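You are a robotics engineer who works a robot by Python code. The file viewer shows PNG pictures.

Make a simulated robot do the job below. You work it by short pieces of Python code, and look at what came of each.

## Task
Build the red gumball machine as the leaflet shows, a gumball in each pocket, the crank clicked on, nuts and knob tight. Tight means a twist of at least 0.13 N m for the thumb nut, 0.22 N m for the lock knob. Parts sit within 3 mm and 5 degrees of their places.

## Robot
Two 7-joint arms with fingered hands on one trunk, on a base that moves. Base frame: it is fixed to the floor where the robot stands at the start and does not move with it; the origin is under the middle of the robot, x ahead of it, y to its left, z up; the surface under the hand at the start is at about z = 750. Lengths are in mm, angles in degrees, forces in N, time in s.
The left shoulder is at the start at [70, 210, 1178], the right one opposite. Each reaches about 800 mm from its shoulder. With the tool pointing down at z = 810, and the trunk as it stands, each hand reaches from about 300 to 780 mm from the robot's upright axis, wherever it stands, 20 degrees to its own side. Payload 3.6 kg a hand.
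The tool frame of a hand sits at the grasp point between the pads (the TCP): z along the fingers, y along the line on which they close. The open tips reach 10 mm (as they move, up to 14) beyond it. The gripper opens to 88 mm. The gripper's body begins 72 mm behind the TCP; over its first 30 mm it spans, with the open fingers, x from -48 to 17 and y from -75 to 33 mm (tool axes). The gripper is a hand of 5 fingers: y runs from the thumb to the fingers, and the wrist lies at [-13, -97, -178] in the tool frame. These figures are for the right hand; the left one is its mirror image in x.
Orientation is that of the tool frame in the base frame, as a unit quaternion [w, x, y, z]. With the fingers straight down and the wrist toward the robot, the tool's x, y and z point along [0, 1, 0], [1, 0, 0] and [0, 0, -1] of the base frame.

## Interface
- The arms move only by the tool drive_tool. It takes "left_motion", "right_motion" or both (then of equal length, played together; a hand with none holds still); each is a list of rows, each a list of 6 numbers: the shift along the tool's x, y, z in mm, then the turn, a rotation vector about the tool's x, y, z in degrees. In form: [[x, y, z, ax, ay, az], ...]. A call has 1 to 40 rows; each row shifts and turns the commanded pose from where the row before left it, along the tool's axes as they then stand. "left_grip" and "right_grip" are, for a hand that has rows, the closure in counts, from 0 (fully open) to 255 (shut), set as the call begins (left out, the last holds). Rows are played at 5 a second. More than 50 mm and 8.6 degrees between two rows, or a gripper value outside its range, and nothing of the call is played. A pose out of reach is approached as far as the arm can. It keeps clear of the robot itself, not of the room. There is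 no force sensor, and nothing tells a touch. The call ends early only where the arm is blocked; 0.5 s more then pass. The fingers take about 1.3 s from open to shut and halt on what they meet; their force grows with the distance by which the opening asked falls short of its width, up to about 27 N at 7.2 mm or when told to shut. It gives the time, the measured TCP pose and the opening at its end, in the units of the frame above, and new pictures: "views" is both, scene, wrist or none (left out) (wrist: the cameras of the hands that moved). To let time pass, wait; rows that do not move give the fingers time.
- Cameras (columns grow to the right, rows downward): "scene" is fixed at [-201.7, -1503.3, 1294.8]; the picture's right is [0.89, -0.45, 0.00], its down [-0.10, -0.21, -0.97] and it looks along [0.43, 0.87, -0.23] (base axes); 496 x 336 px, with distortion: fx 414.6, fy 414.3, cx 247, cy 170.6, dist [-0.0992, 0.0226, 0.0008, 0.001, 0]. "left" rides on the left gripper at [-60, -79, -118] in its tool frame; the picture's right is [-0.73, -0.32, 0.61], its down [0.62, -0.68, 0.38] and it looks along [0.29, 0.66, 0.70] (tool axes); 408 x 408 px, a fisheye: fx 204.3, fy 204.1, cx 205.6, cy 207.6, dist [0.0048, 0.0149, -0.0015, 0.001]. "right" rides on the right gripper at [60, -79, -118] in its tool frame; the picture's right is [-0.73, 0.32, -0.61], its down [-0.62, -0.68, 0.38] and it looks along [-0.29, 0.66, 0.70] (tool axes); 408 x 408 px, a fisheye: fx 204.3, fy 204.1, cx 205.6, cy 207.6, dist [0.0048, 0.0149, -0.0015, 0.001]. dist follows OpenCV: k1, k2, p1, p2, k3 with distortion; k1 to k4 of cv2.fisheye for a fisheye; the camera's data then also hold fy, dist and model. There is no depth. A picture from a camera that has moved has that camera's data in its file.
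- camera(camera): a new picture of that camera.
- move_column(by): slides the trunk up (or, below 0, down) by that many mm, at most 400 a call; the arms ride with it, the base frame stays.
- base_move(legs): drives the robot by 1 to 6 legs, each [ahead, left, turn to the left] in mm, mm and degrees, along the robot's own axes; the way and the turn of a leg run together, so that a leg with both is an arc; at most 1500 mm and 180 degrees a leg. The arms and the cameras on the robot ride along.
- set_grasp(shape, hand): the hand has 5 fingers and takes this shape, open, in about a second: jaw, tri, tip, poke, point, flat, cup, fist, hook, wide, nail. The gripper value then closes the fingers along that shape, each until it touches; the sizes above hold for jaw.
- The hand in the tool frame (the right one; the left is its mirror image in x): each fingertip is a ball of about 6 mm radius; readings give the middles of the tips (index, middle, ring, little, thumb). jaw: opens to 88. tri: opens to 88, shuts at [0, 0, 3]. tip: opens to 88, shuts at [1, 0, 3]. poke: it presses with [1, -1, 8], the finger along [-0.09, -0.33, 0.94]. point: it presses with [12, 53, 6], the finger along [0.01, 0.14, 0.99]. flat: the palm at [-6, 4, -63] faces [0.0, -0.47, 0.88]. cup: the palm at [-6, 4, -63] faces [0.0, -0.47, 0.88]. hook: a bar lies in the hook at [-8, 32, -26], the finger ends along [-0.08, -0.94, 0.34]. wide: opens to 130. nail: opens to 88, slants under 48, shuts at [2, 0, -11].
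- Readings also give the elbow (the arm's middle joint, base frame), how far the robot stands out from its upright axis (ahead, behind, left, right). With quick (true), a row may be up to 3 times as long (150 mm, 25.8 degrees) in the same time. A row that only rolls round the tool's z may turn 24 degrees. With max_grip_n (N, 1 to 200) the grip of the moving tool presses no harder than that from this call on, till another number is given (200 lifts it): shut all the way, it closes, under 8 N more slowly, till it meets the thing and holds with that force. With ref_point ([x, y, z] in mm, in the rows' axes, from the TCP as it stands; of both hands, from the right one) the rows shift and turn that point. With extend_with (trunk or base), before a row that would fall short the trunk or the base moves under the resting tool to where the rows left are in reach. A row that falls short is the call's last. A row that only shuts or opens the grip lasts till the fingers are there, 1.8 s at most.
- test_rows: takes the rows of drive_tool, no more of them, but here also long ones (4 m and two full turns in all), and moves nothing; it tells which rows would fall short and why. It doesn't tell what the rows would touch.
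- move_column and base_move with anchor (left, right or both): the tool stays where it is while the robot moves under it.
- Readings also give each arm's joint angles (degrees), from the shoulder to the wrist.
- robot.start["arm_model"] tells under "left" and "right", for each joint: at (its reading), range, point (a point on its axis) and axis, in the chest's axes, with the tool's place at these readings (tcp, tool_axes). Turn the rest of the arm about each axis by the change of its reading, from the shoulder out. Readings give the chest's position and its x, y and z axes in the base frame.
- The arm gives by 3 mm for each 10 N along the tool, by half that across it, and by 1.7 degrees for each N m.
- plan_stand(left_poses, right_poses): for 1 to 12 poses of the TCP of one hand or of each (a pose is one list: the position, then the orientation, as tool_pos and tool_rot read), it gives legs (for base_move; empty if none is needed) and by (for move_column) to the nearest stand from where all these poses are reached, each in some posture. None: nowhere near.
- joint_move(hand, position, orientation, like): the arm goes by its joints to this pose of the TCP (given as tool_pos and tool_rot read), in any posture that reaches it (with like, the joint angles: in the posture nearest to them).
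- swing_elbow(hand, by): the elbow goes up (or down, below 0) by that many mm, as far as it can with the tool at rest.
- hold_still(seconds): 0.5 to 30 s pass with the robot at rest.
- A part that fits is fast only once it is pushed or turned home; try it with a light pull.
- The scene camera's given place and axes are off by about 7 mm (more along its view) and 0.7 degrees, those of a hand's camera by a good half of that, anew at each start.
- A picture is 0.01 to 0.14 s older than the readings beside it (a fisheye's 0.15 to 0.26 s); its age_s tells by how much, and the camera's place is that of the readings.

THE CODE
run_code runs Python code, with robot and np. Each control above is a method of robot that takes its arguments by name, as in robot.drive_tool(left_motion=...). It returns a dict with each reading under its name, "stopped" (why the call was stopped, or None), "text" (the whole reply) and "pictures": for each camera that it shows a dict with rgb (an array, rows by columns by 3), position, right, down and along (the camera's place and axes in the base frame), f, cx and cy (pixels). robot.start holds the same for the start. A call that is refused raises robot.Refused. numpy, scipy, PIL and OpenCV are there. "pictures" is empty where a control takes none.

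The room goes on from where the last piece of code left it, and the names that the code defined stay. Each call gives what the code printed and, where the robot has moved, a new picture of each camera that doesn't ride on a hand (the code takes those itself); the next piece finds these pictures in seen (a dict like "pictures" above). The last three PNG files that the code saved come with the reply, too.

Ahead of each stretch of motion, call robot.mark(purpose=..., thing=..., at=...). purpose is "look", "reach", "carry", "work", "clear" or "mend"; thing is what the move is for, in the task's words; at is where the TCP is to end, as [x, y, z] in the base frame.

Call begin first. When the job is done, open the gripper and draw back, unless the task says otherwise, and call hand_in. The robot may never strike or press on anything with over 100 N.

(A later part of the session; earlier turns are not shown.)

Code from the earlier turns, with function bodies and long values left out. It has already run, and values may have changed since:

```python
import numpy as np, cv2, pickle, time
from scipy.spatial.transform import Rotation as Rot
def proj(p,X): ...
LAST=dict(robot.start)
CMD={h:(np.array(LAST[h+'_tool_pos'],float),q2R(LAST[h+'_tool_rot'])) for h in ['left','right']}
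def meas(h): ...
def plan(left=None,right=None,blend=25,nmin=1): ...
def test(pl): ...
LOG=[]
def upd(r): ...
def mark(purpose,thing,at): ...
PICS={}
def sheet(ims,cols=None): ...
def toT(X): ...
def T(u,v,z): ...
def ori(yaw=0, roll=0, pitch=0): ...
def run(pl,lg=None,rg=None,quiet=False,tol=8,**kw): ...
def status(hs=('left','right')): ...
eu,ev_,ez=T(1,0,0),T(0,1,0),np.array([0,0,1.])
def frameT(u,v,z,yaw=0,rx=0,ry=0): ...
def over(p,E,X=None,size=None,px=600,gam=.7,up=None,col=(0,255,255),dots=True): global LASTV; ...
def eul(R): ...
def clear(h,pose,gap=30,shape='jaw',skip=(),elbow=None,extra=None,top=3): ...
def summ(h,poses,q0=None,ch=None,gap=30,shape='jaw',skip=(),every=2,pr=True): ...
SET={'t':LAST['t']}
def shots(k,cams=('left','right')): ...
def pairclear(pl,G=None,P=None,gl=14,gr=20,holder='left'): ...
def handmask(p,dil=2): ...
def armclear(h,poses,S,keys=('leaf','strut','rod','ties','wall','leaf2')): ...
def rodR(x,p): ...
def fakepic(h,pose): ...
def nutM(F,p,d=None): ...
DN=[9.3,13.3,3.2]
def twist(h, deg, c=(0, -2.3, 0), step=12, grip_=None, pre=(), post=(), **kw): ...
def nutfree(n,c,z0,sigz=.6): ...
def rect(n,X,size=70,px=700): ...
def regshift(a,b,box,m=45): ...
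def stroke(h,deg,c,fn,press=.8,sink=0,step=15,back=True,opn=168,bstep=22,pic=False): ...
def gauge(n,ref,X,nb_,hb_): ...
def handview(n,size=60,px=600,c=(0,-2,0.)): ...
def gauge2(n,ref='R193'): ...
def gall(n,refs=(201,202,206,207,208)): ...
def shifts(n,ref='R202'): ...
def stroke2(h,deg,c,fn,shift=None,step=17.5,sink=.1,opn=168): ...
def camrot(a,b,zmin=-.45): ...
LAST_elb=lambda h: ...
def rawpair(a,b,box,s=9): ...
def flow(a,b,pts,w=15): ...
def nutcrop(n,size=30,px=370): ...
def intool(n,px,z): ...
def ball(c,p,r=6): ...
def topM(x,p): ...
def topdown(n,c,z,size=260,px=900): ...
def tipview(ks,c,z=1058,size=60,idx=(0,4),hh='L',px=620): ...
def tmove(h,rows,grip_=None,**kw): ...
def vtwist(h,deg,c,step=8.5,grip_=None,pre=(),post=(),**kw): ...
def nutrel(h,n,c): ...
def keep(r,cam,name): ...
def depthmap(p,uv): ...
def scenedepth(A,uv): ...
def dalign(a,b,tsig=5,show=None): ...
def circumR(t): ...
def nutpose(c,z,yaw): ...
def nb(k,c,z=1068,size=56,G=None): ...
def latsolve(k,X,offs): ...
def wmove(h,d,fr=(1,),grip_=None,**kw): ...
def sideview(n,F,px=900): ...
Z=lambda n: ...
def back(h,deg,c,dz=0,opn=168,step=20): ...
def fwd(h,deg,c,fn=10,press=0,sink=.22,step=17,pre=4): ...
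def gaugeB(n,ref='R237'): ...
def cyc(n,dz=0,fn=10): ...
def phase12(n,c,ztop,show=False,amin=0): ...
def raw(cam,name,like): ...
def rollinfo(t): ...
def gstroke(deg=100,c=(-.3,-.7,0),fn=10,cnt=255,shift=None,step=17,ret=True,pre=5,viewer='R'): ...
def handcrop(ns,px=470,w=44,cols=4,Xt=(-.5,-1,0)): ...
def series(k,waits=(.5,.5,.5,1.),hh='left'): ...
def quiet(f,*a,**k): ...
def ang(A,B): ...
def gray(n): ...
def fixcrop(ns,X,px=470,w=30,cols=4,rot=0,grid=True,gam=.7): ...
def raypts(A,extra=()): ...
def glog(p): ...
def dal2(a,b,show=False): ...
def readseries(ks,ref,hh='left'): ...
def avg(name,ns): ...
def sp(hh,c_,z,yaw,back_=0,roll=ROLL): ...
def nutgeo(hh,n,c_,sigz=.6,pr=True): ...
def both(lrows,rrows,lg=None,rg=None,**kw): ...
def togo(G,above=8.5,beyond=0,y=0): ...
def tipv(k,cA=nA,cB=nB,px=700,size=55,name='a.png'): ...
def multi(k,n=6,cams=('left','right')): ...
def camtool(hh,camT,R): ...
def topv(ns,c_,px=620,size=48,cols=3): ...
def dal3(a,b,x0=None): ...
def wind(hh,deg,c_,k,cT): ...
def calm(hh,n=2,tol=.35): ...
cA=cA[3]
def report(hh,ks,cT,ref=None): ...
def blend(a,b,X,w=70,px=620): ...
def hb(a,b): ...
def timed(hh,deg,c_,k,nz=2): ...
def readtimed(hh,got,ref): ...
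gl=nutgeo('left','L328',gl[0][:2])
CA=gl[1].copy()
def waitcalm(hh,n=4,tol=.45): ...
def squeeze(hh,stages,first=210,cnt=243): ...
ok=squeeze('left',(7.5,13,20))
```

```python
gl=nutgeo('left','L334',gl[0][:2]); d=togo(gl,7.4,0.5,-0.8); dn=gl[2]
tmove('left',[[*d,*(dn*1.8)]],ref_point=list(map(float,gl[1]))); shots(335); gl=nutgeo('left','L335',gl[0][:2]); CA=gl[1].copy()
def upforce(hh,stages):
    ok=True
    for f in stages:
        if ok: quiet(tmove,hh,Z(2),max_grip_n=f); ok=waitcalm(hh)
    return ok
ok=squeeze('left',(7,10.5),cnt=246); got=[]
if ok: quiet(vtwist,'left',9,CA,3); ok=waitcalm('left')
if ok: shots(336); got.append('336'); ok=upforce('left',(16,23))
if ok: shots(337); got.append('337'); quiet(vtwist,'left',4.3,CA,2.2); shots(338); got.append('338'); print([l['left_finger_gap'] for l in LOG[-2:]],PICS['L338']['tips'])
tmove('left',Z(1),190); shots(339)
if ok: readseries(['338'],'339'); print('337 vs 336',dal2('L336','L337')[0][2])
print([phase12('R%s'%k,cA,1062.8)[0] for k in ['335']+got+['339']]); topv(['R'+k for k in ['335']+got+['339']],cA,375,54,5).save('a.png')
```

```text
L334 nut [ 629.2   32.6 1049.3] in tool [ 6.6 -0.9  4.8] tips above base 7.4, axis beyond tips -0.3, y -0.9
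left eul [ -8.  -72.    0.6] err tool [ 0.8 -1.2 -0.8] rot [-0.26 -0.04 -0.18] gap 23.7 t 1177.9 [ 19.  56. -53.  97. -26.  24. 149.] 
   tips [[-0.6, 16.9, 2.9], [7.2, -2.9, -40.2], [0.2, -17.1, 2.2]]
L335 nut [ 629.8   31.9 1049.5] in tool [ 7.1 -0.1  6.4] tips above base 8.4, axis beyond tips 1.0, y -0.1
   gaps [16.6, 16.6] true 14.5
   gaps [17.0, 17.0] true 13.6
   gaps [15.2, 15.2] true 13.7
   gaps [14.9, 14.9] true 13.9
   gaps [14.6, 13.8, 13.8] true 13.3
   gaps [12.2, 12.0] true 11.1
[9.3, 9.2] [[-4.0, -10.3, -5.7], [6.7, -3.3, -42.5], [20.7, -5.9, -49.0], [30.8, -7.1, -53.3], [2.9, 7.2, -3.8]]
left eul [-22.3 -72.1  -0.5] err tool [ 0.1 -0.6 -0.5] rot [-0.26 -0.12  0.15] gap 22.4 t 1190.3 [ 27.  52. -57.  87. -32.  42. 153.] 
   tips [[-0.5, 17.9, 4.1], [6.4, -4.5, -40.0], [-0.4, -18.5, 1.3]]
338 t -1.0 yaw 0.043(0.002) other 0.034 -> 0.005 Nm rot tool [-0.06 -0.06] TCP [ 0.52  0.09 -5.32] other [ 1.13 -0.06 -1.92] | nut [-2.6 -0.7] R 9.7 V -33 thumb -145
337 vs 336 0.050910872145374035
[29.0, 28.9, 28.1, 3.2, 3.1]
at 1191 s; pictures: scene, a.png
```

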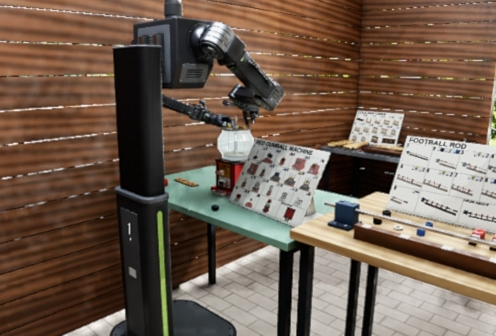

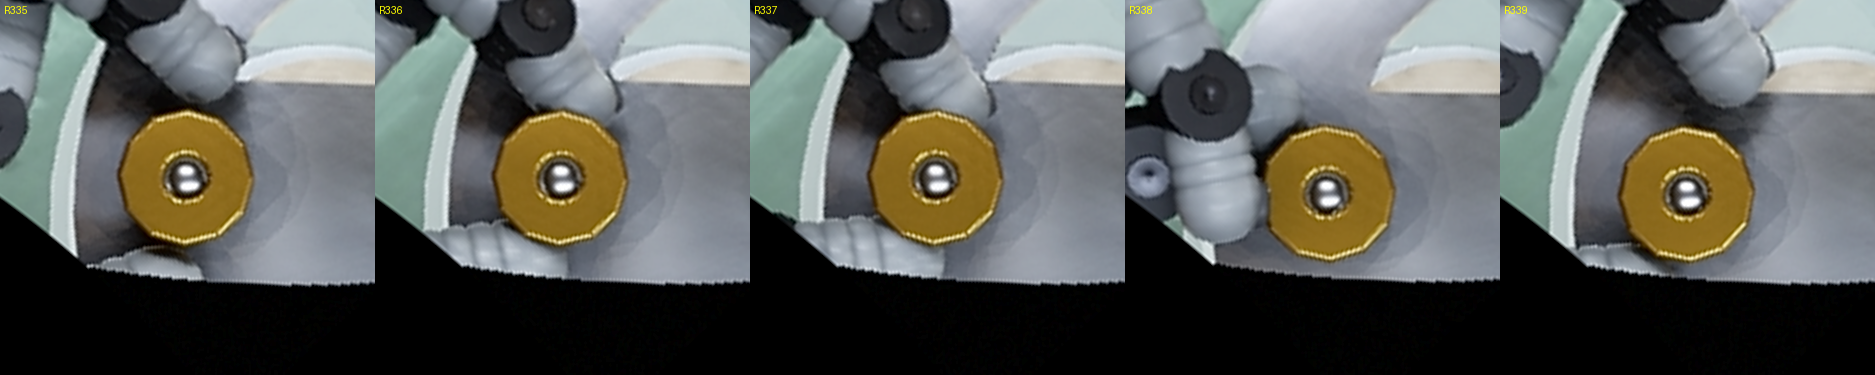

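```python
ph=phase12('R339',cA,1062.8); print(ph); cA=ph[3]
gl=nutgeo('left','L339',(628.5,30.5)); d=togo(gl,7.4,0.0,-0.8); dn=gl[2]; yaw=eul(PICS['L339']['toolb'][1]); print(yaw)
def yawof(hh,n):
    y=toT(PICS[n]['toolb'][1][:,1]); return float(np.degrees(np.arctan2(y[1],y[0])))
turn=(ph[0]-15+10.0)-yawof('left','L339'); print(turn,d)
mark('mend','thumb nut',CMD['left'][0])
tmove('left',[[*(d/3),*(-dn*turn/3)]]*3,170,ref_point=list(map(float,gl[1]))); shots(340); gl=nutgeo('left','L340',gl[0][:2]); print(yawof('left','L340'))
topv(['R339','R340'],cA,900,54,2).save('a.png')
```

```text
(3.1, 0.131, 0.078, array([625.6,  31.7]))
L339 nut [ 627.9   31.8 1049.3] in tool [ 6.6 -2.1  7. ] tips above base 8.0, axis beyond tips 1.8, y -2.1
[-22.071 -72.101  -0.175]
20.003749211177194 [ 0.035 -1.347  1.902]
left eul [ -1.9 -72.    0. ] err tool [-0.7 -0.  -0.1] rot [-0.19 -0.01 -0.03] gap 27.0 t 1192.0 [ 12.  56. -48. 102. -26.  16. 148.] 
   tips [[-0.8, 20.9, 4.0], [6.4, -4.5, -40.0], [0.1, -20.5, 3.1]]
L340 nut [ 628.3   30.3 1049.6] in tool [ 6.5 -0.5  6.5] tips above base 7.8, axis beyond tips 1.3, y -0.5
-1.9895993363093603
at 1193 s; pictures: scene, a.png
```

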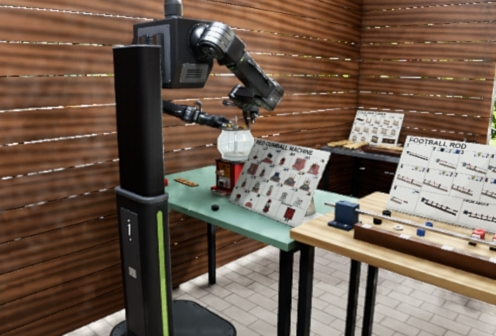

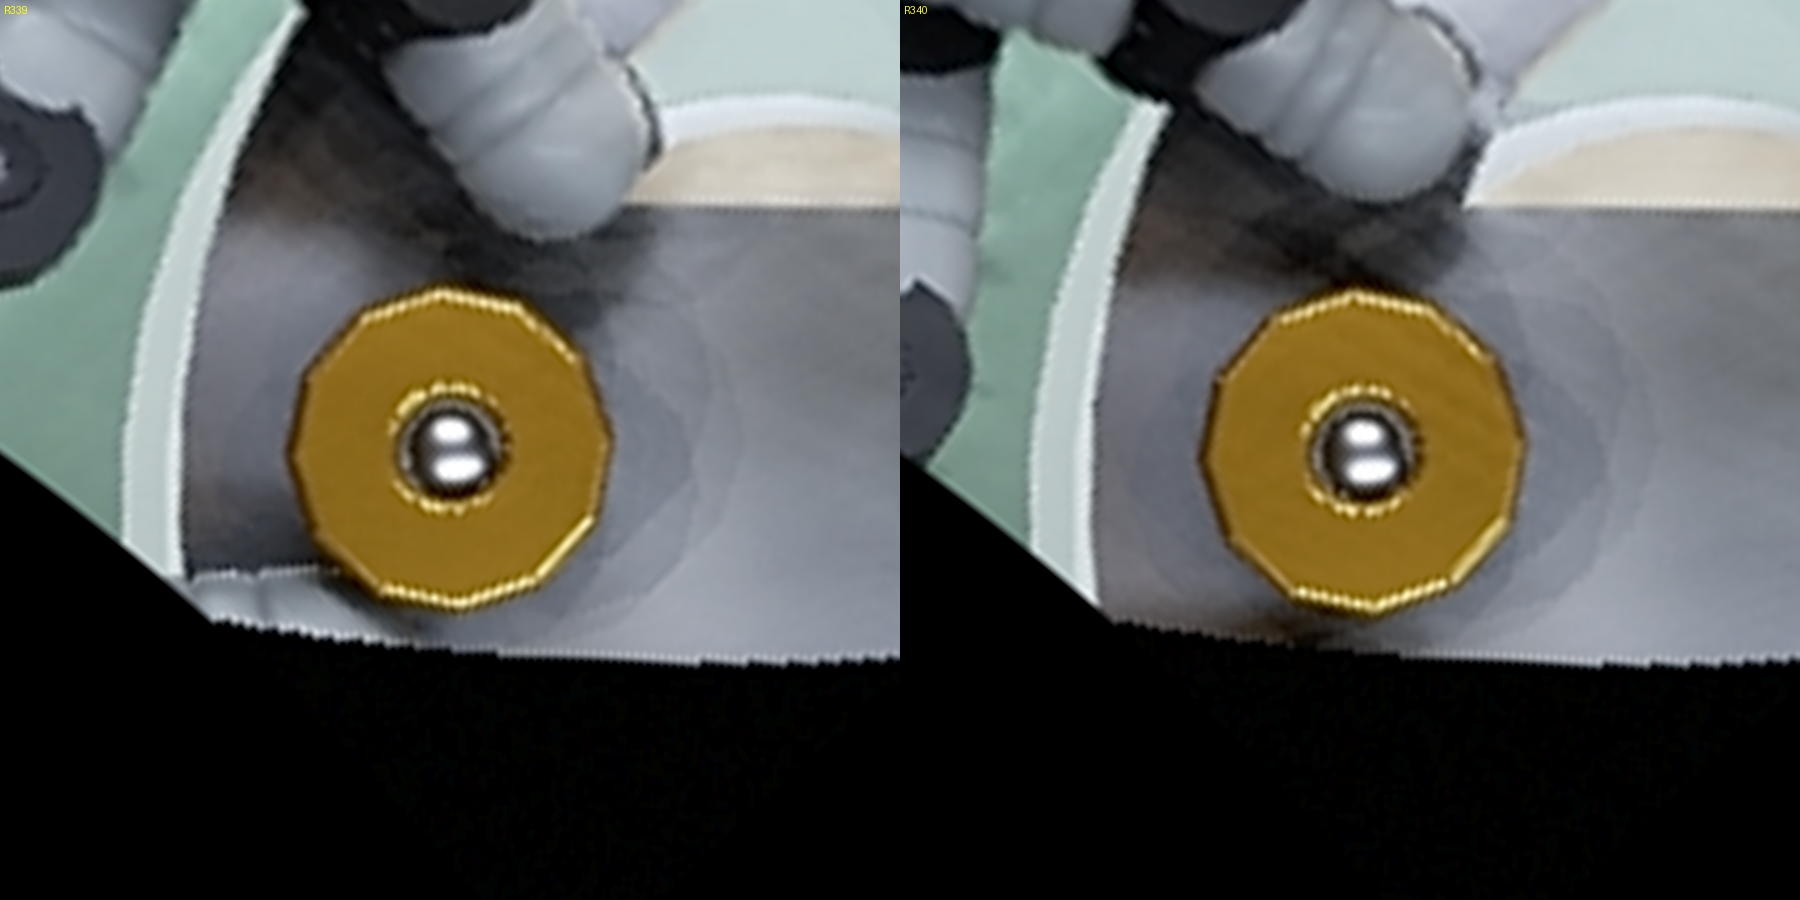

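```python
mark('work','thumb nut',CMD['left'][0])
quiet(tmove,'left',[[*(gl[3]*.5),0,0,0]]+Z(2),192,max_grip_n=3); ok=squeeze('left',()); shots(341); print(phase12('R341',cA,1062.8))
topv(['R341','R304'],cA,900,54,2).save('a.png')
```

```text
gaps [16.9, 17.3] true 12.2
(3.6, 0.131, 0.072, array([625.7,  31. ]))
at 1196 s; pictures: scene, a.png
```

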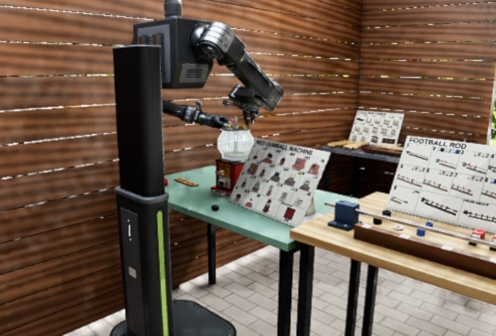

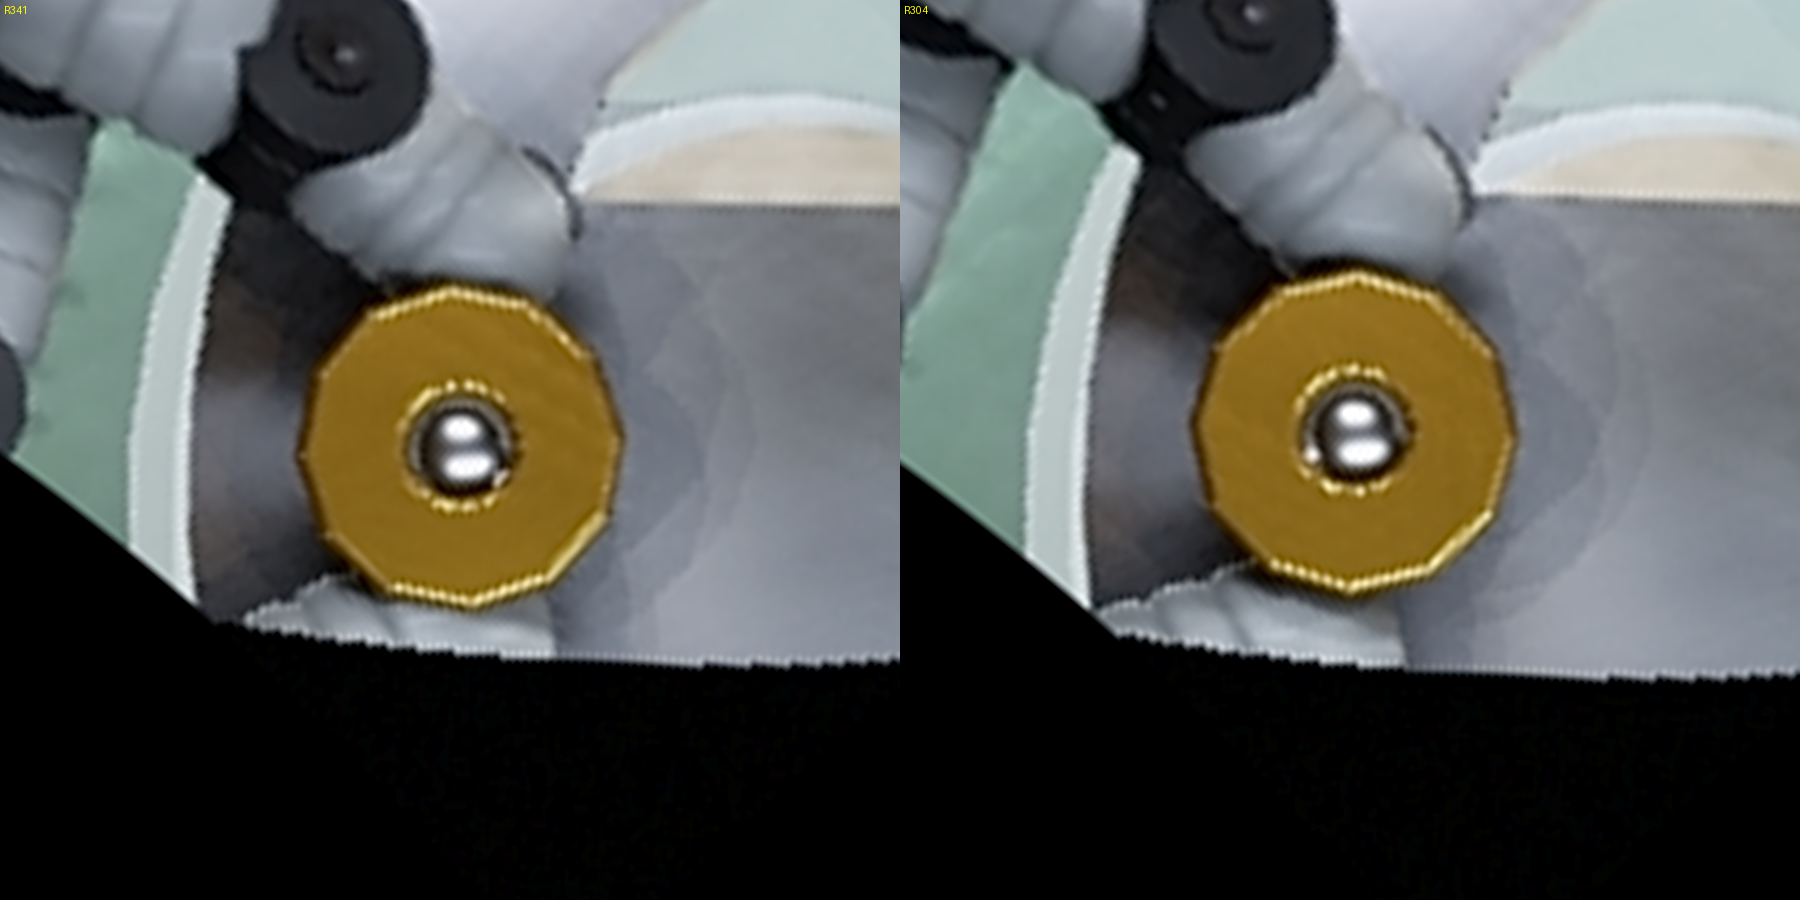

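```python
CA=np.array([6.6,-.7,5.0]); got=[]
quiet(tmove,'left',Z(2),246,max_grip_n=7); ok=waitcalm('left') and upforce('left',(11,))
if ok: quiet(vtwist,'left',5,CA,2.5); ok=waitcalm('left') and upforce('left',(16.5,))
if ok: quiet(vtwist,'left',4.5,CA,2.3); ok=waitcalm('left') and upforce('left',(22,))
if ok: shots(342); got.append('342'); quiet(vtwist,'left',3.5,CA,1.8); shots(343); got.append('343'); print([l['left_finger_gap'] for l in LOG[-2:]],PICS['L343']['tips'])
tmove('left',Z(1),190); shots(344)
if ok: readseries(['343'],'344')
print([phase12('R%s'%k,cA,1062.8)[0] for k in ['341']+got+['344']]); topv(['R'+k for k in ['341']+got+['344']],cA,470,54,4).save('a.png')
```

```text
gaps [15.2, 15.7, 15.7] true 8.8
   gaps [11.4, 11.3] true 6.4
left eul [ -2.  -72.1  -0.1] err tool [-0.  -0.1  0.6] rot [-0.13 -0.2   0.01] gap 23.5 t 1200.5 [ 12.  56. -48. 102. -26.  16. 148.] 
   tips [[0.4, 16.6, 2.7], [7.3, -2.1, -40.1], [-0.6, -17.1, 2.4]]
[3.6, 3.2]
at 1201 s; pictures: scene, a.png
```

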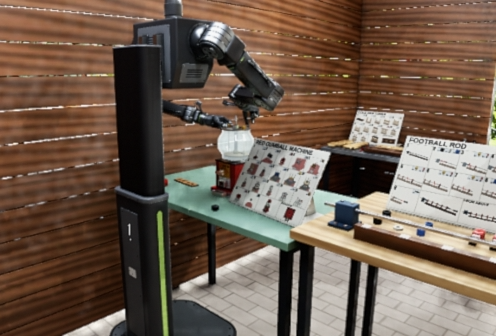

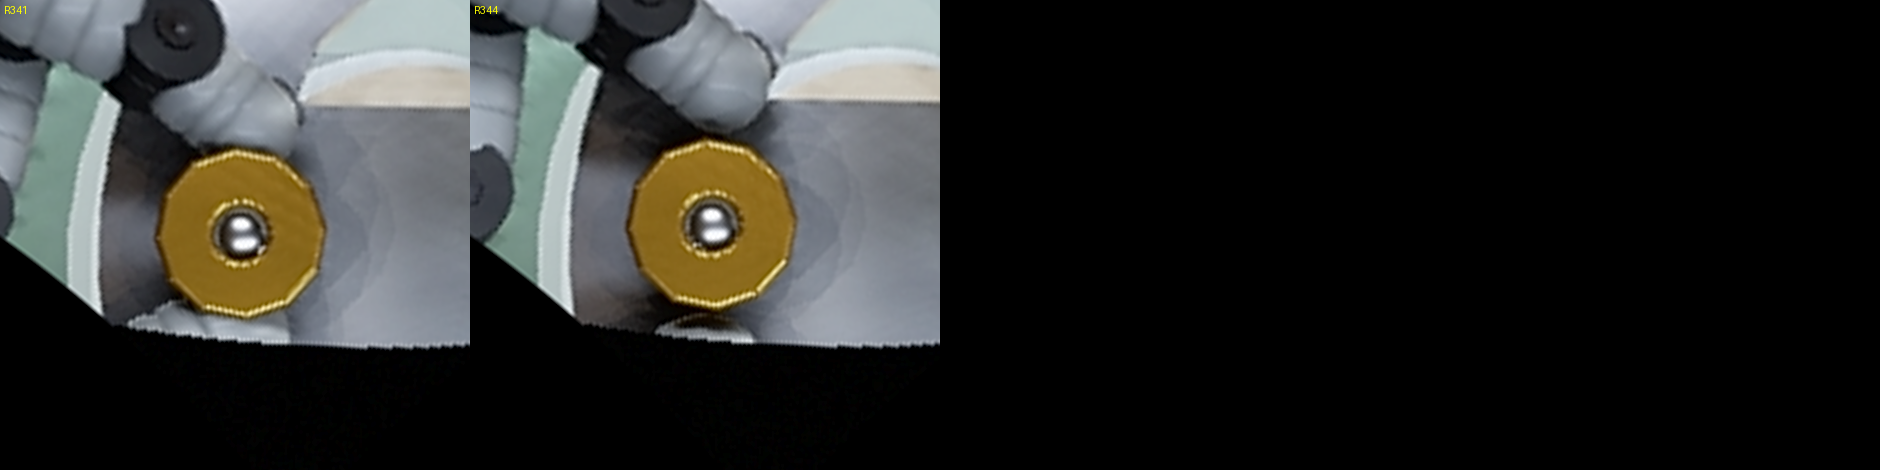

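```python
gl=nutgeo('left','L344',gl[0][:2]); dn,fw=gl[2],gl[3]
tmove('left',[[*(-fw*.6),*(dn*3.5)]],ref_point=list(map(float,CA))); shots(345); gl=nutgeo('left','L345',gl[0][:2]); print(yawof('left','L345'))
got=[]; ok=squeeze('left',(7,12,18),cnt=248)
if ok: shots(346); got.append('346'); quiet(vtwist,'left',6,CA,3); ok=waitcalm('left') and upforce('left',(23,))
if ok: shots(347); got.append('347'); quiet(vtwist,'left',4.5,CA,2.3); shots(348); got.append('348'); print([l['left_finger_gap'] for l in LOG[-2:]],PICS['L348']['tips'])
tmove('left',Z(1),190); shots(349)
if ok: readseries(['346'],'345'); readseries(['348'],'349')
print([phase12('R%s'%k,cA,1062.8)[0] for k in ['345']+got+['349']]); topv(['R'+k for k in ['345']+got+['349']],cA,620,54,3).save('a.png')
```

```text
L344 nut [ 628.7   31.5 1049.3] in tool [6.9 0.1 5.2] tips above base 7.8, axis beyond tips 0.0, y 0.1
left eul [ -4.8 -72.2   0.5] err tool [-0.3 -0.8 -1.1] rot [-0.33 -0.23 -0.22] gap 24.0 t 1201.7 [ 15.  56. -50. 100. -26.  20. 148.] 
   tips [[0.4, 16.6, 2.7], [7.3, -2.1, -40.1], [0.1, -17.7, 2.1]]
L345 nut [ 628.2   31.8 1049.3] in tool [ 6.3 -0.2  5.5] tips above base 7.3, axis beyond tips 0.5, y -0.2
-5.3029868152665
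   gaps [18.4, 18.4] true 13.8
   gaps [15.7, 15.8] true 13.7
   gaps [14.7, 14.1, 14.1] true 12.3
   gaps [13.0, 13.2] true 11.3
   gaps [12.7, 12.7] true 11.7
   gaps [12.3, 11.8, 11.8] true 11.7
[11.7, 11.7] [[-0.8, 10.6, 3.3], [7.2, -2.4, -49.3], [20.6, -4.3, -55.2], [30.7, -4.2, -58.5], [-1.7, -12.7, 2.4]]
left eul [-16.5 -72.   -0.8] err tool [-0.5 -1.2  0.2] rot [-0.34 -0.1   0.18] gap 24.5 t 1214.2 [ 24.  54. -55.  92. -29.  33. 151.] 
   tips [[0.4, 17.0, 2.6], [6.3, -4.5, -41.5], [0.6, -18.9, 2.2]]
346 t -1.0 yaw 0.034(0.002) other 0.002 -> 0.019 Nm rot tool [-0.02  0.  ] TCP [0.32 0.   0.11] other [ 0.12  0.32 -0.02] | nut [-5.1 -1. ] R 12.3 V 58 thumb -18
348 t -1.0 yaw 0.249(0.003) other -0.005 -> 0.150 Nm rot tool [-0.26  0.03] TCP [0.22 0.19 0.53] other [-0.08  0.04  0.12] | nut [-4.9 -0.9] R 12.2 V 58 thumb -15
[3.3, 3.5, 3.2, 3.4, 2.7]
at 1215 s; pictures: scene, a.png
```

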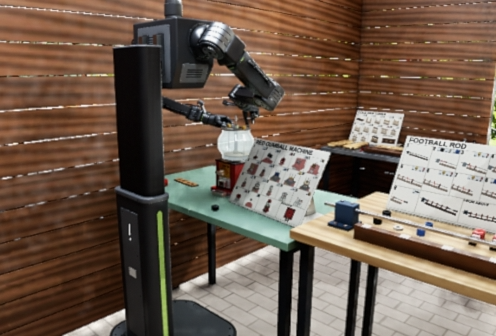

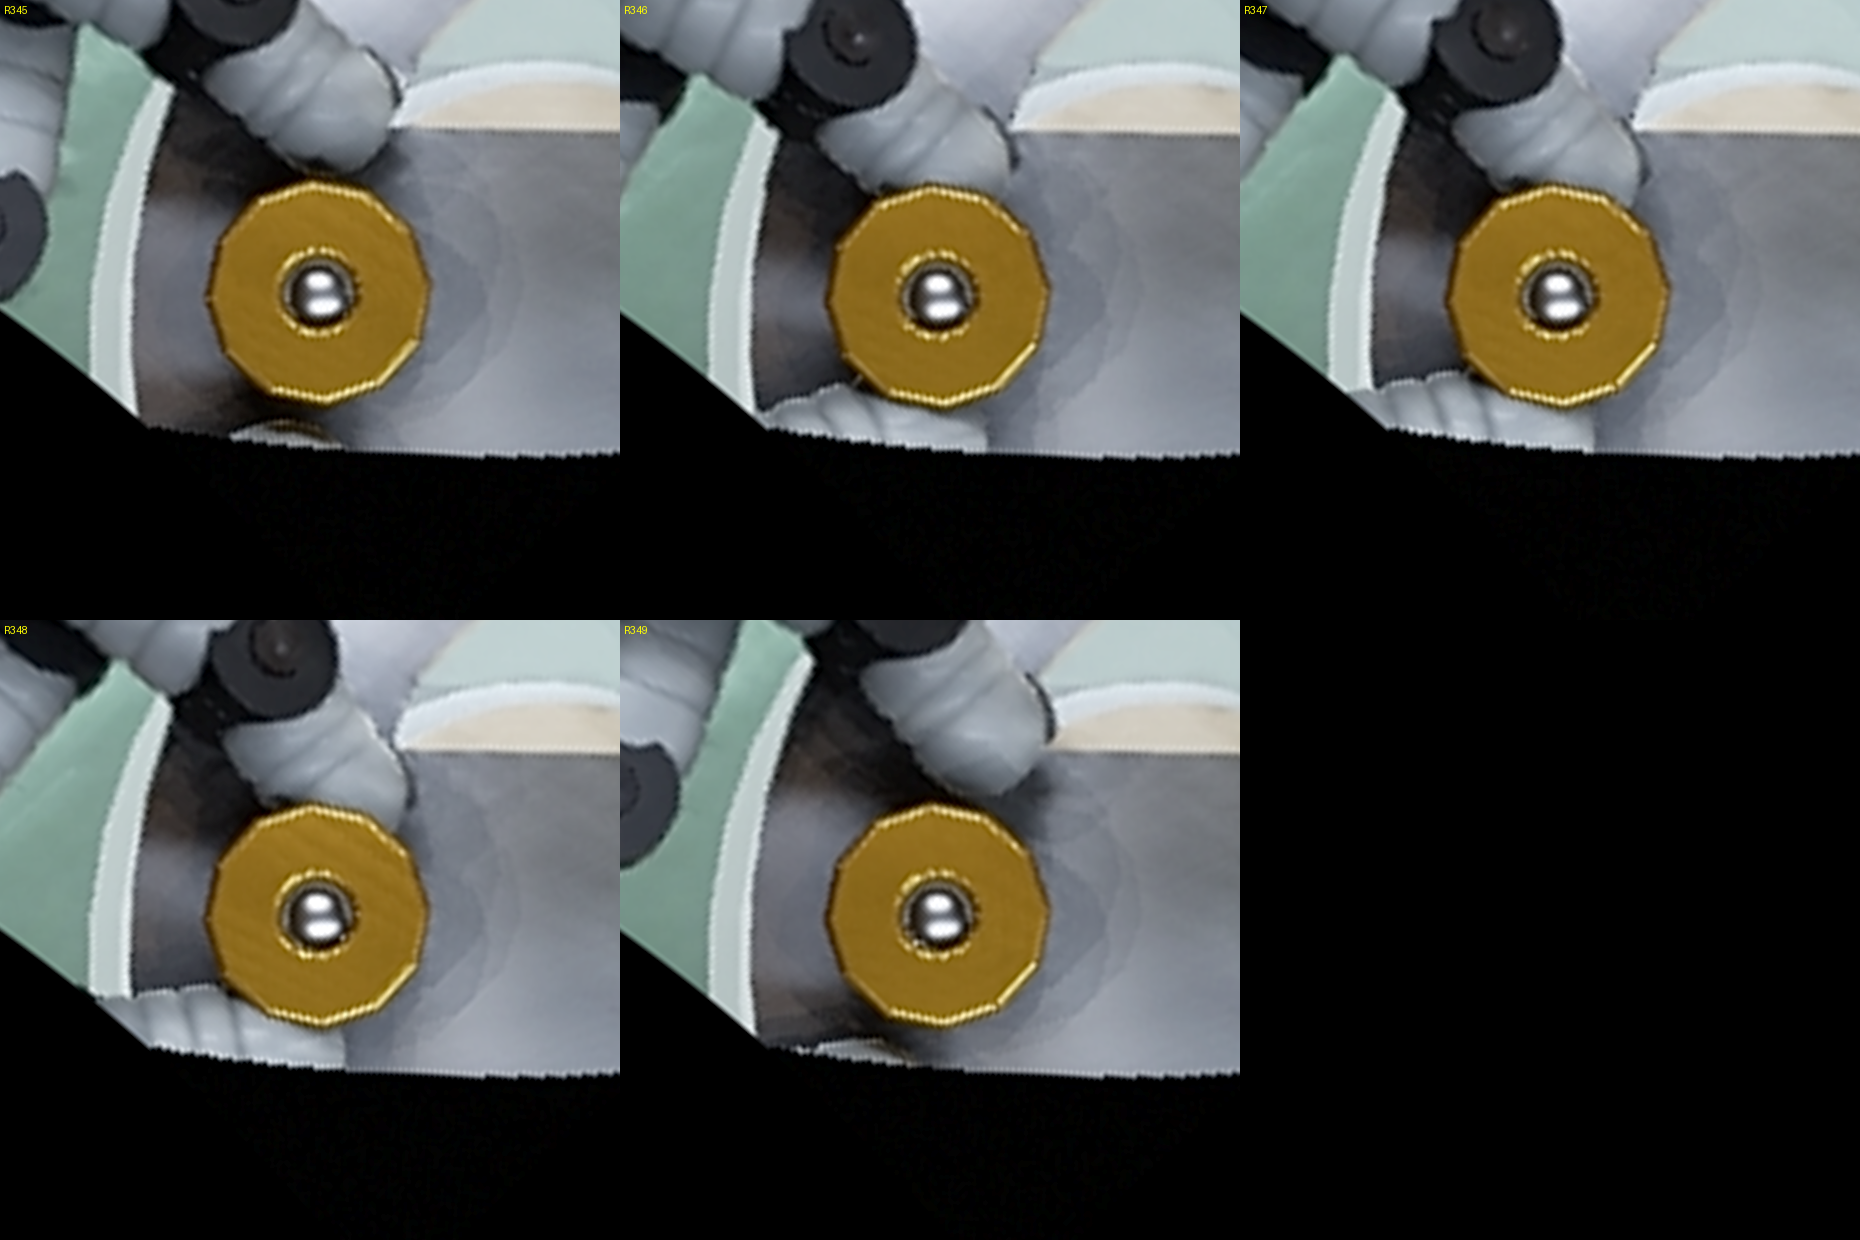

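```python
for hh in ('left','right'): CMD[hh]=meas(hh)
nB=np.array([625,-64.8]); PVL=camtool('left',(615,-61,1153),ori(-15,0,-16)); PB1=sp('right',nB,1060,8,14)
p,R=CMD['left']
pl=plan(left=[(p-R[:,2]*28+[0,0,8],R,10),(T(672,85,1110),ori(-15,-50,-5),16),(T(722,25,1100),ori(-15,-18,-13),16),PVL+(16,)],
        right=[(T(730,-55,1095),ori(15,14,-14)),(T(690,-100,1105),ori(14,42,-8)),sp('right',nB,1066,10,40),PB1+(8,)])
SL=summ('left',pl['left'],gap=26,shape='tip',skip=('ties',),every=4); SR=summ('right',pl['right'],gap=32,shape='tip',skip=('ties',),every=4)
print([a for a,b in pairclear(pl,gl=26,gr=32)]); print(armclear('left',pl['left'],SL),armclear('right',pl['right'],SR)); test(pl)
print(proj(fakepic('left',PVL),np.array([T(625,-64.8,1062.8),T(607,-64.8,1057),T(643,-64.8,1057)])).round(),clear('left',PVL,gap=26,shape='tip',top=3,skip=('ties',)))
print([min(pairclear({'left':[PVL],'right':[sp('right',nB,1057,y)]},gl=26,gr=32))[0] for y in (25,10,-5,-20)])
```

```text
left
[[  23.682   54.946  -55.077   91.695  -28.571   34.327  150.827    0.067  347.615  352.214 1226.215]
 [  29.007   60.771  -57.604   94.989  -31.408   31.74   155.181    0.015  350.431  370.502 1256.555]
 [  56.826   68.272  -85.349  103.103  -40.553   17.292  165.766    0.166  372.732  389.038 1323.777]
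 [  99.731   55.931 -136.189  108.588  -35.654   -7.084  167.797    0.054  443.386  357.686 1409.748]
 [ 105.425   42.337 -142.517  110.934   -5.87   -25.19   139.99     0.011  490.321  308.417 1439.751]
 [ 102.259   25.907 -142.598  108.141    5.115  -43.303  130.652    0.003  536.244  233.08  1436.11 ]
 [ 100.431   19.242 -142.632  105.482    8.913  -49.137  127.839    0.267  548.916  199.387 1429.2  ]]
[((4, 0), 'ret'), ((7, 0), 'globe'), ((22, 22), 'rod'), ((39, 0), 'spacer'), ((105, 0), 'wheel')]
right
[[  51.675   10.808  -76.939   88.693    6.047  -65.351   68.312    0.002  499.103 -335.237 1213.671]
 [  48.059   26.952  -68.797  103.579   19.572  -55.823   70.371    0.004  474.156 -420.413 1215.519]
 [  42.844   37.367  -64.384  108.13    33.162  -40.801   71.762    0.007  440.492 -470.908 1216.809]
 [  37.629   43.876  -65.674  107.541   47.213  -21.178   69.49     0.029  410.408 -499.111 1216.335]
 [  48.985   47.77   -90.79   103.234   65.893    8.239   67.423    0.055  426.264 -513.181 1248.906]
 [  38.651   44.606  -79.508  102.659   68.313    2.971   59.189    0.044  407.771 -500.657 1215.748]
 [  34.427   42.976  -74.727  102.375   67.876    0.56    56.917    0.182  398.693 -494.197 1202.127]]
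[((10, 22), 'ret'), ((14, 22), 'globe'), ((24, 22), 'leaf'), ((35, 0), 'rod'), ((57, 22), 'spacer')]
[59, 78, 98, 110, 118, 125, 131, 138, 146, 147, 142, 136, 132, 129, 128, 128, 124, 115, 103, 91, 77, 62, 54]
[((43, 22), 'rod'), ((82, 8), 'wall'), ((83, 22), 'ties'), ((182, 22), 'leaf')] [((52, 22), 'leaf'), ((53, 0), 'rod'), ((87, 0), 'ties'), ((225, 16), 'leaf2')]
23 rows: every row is in reach
left fingertips at the last pose, as now bent (base frame): [[721.0, 218.0, 1062.0], [689.0, 222.0, 1098.0], [685.0, 236.0, 1105.0], [681.0, 245.0, 1109.0], [686.0, 215.0, 1054.0]]
right fingertips at the last pose, as now bent (base frame): [[637.0, 145.0, 1065.0], [635.0, 95.0, 1071.0], [637.0, 85.0, 1060.0], [640.0, 78.0, 1052.0], [599.0, 124.0, 1065.0]]
[[371. 333.]
 [405. 366.]
 [340. 305.]] [(16, 'ret'), (20, 'globe'), (22, 'rod')]
[45, 50, 55, 59]
at 1215 s; pictures: scene
```

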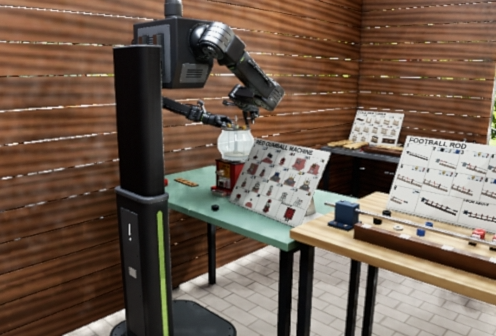

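```python
print(len(pl[0]) if isinstance(pl,(list,tuple)) else type(pl))
print(PB1[0], toT(PB1[0]))
mark('reach','thumb nut',PB1[0]); run(pl); shots(350)
status()
```

```text
<class 'dict'>
[ 618.247  133.205 1065.253] [ 627.25   -80.811 1065.253]
left T [ 736.608  -33.082 1061.2  ] errT [ 1.309 -1.965 -0.146] rerr [0.276 0.314 0.107] gap 25.6 
   q [96.2, 23.6, -136.4, 105.3, 9.8, -50.2, 119.7] elbowT [ 542.789  220.352 1411.5  ]
right T [ 628.351  -82.054 1064.8  ] errT [ 1.101 -1.244 -0.453] rerr [0.005 0.174 0.236] gap 32.5 
   q [35.1, 43.2, -75.7, 102.3, 65.8, 1.1, 59.4] elbowT [ 399.491 -491.971 1204.5  ]
t 1220.6 chestT [ 187.854  -96.226 1401.3  ] stopped None
left T [ 736.608  -33.082 1061.1  ] errT [ 1.309 -1.965 -0.246] rerr [0.276 0.314 0.107] gap 25.6 
   q [96.2, 23.6, -136.4, 105.3, 9.8, -50.2, 119.7] elbowT [ 542.789  220.352 1411.5  ]
right T [ 628.257  -82.021 1064.7  ] errT [ 1.007 -1.21  -0.553] rerr [0.005 0.174 0.236] gap 32.5 
   q [35.1, 43.2, -75.7, 102.3, 65.8, 1.1, 59.4] elbowT [ 399.491 -491.971 1204.5  ]
t 1221.1 chestT [ 187.882  -96.448 1401.3  ] stopped None
at 1221 s; pictures: scene
```

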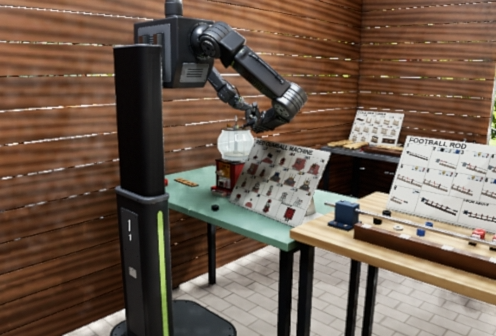

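```python
from PIL import Image
im=np.hstack([PICS['L350']['rgb'],PICS['R350']['rgb']])
Image.fromarray(im).resize((1632,816),Image.LANCZOS).save('a.png')
```

```text
at 1221 s; pictures: a.png
```

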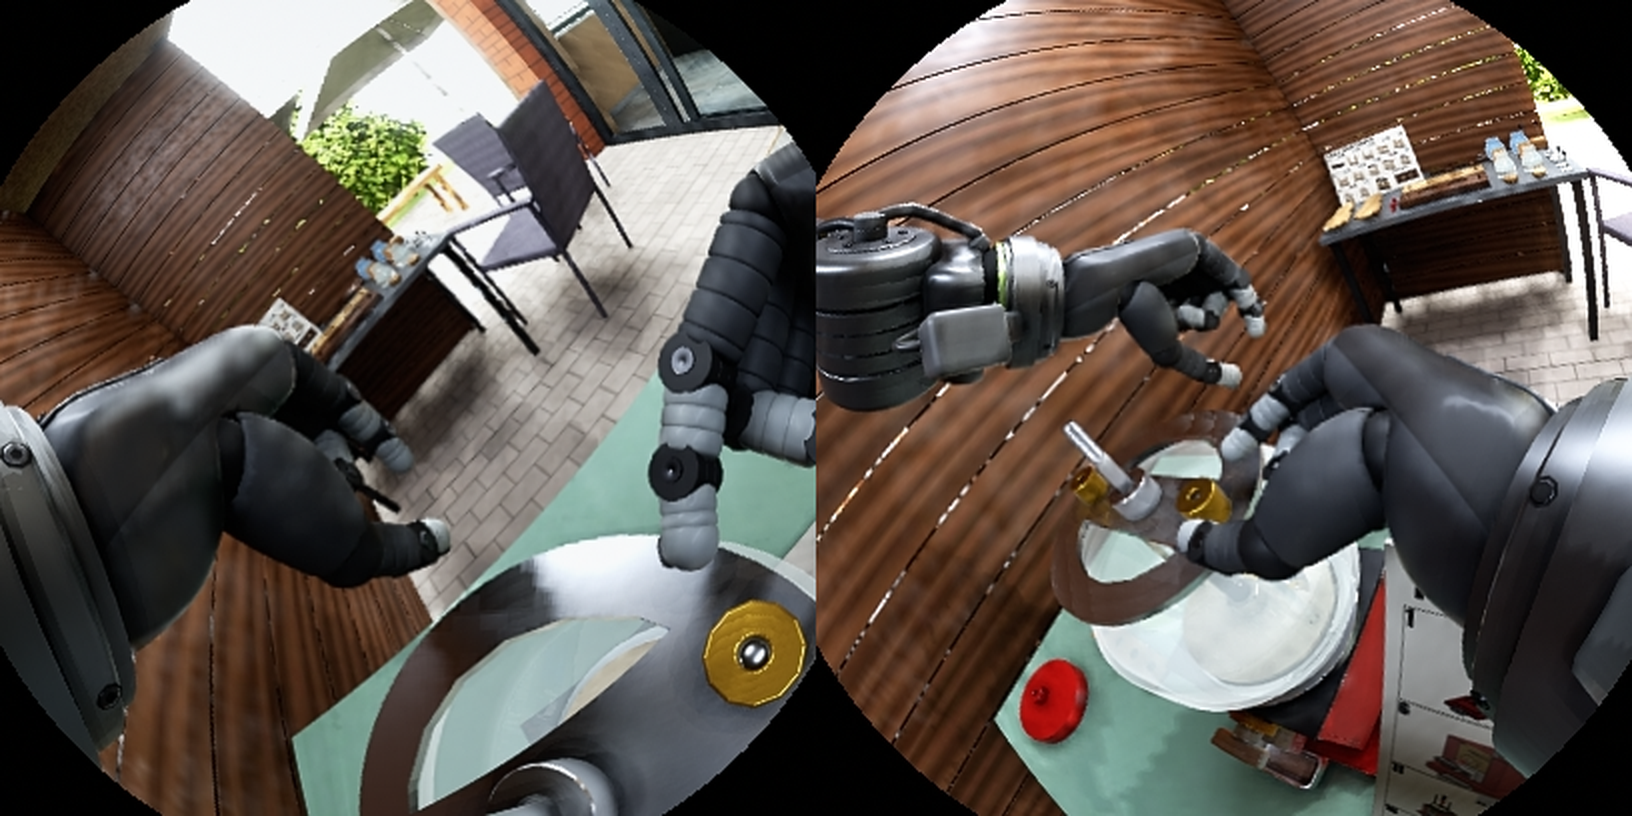

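```python
print(nB)
print(phase12('L350',(625,-64.8),1062.8))
print(phase12('L350',(624,-66),1062.8))
G=nutgeo('right','R350',(625,-64.8))
print('yaw',yawof('right','R350'))
print(togo(G,7.4,.4,-.5))
sheet([over('L350',[],X=T(625,-64.8,1060),px=800,size=70,up=eu,gam=.8),over('R350',[],X=T(625,-64.8,1058),px=800,size=70,up=ez,gam=.8)]).save('a.png')
```

```text
[625.  -64.8]
(2.9, 0.118, 0.132, array([624.9, -68. ]))
(16.1, 0.119, 0.065, array([625.9, -68.6]))
R350 nut [ 625.5  -65.9 1049.5] in tool [-9.8 -1.  20.3] tips above base 15.2, axis beyond tips 13.5, y -1.0
yaw 8.16650720235612
[-3.424 -0.51  14.848]
at 1221 s; pictures: a.png
```

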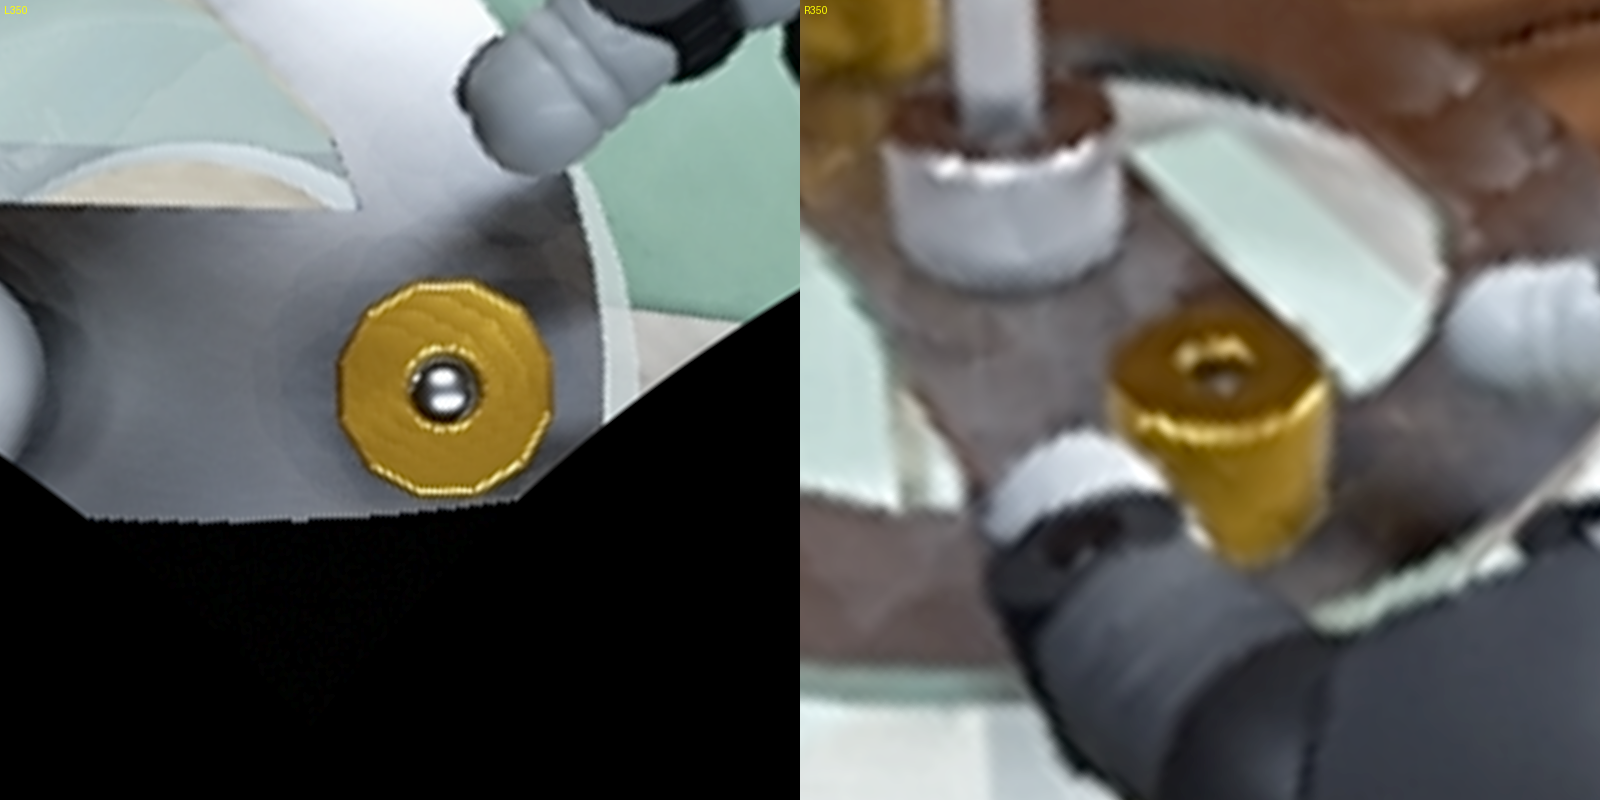

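```python
print(phase12('L350',(625.9,-68.6),1062.8))
print(phase12('L350',(625.9,-68.6),1062.0))
p=PICS['R350']
E=nutM(frameT(*G[0]),p)
im1=over('R350',E,X=T(625,-64.8,1058),px=800,size=50,up=ez,gam=.7)
ph=16.1
def poly(c,z,ph,r=9.5): 
    a=np.radians(ph+np.arange(13)*30); return np.array([T(c[0]+r*np.cos(t),c[1]+r*np.sin(t),z) for t in a])
im2=over('L350',[poly((625.9,-68.6),1062.8,16.1,9.3)],X=T(625.9,-68.6,1062.8),px=800,size=30,up=eu,gam=.8,dots=False)
sheet([im1,im2]).save('a.png')
print(toT(PICS['L350']['position']), np.array(LAST['right_fingertips']))
```

```text
(16.2, 0.117, 0.065, array([625.9, -68.6]))
(16.0, 0.121, 0.066, array([626. , -68.7]))
[ 620.472  -63.438 1145.818] [[  0.1  21.8   2.6]
 [ -7.3  -2.1 -39.8]
 [-20.7  -6.  -45.1]
 [-30.8  -6.8 -51.1]
 [ -0.6 -21.5   2.4]]
at 1221 s; pictures: a.png
```

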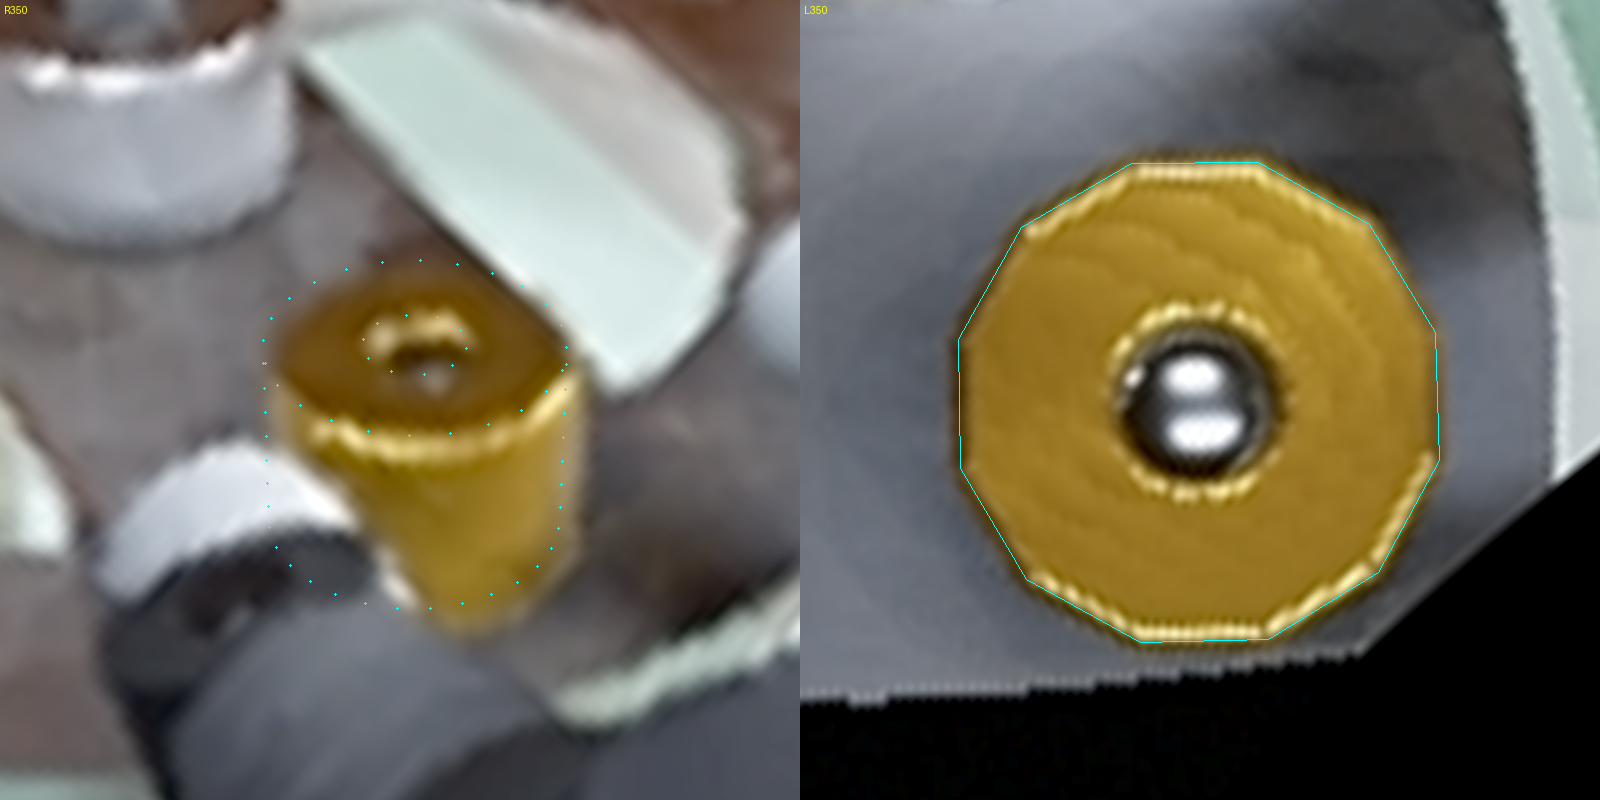

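```python
print(DN)
def goldpic(n):
    p=dict(PICS[n]); a=PICS[n]['rgb'].astype(float)
    # linear-ish yellowness
    y=np.clip((a[...,1]-a[...,2])/(a[...,1]+a[...,2]+25),0,1)
    p['rgb']=np.repeat((y*255).astype(np.uint8)[...,None],3,2); p['name']=n+'g'
    if 'mask' not in PICS[n]: PICS[n]['mask']=handmask(PICS[n])
    p['mask']=PICS[n]['mask']
    PICS[n+'g']=p; return n+'g'
goldpic('R350')
sheet([over('R350g',E,X=T(625,-64.8,1058),px=800,size=50,up=ez,gam=1), over('L349',[],X=T(628.3,31.3,1058),px=800,size=50,up=ez,gam=.8)]).save('a.png')
```

```text
[9.3, 13.3, 3.2]
at 1221 s; pictures: a.png
```

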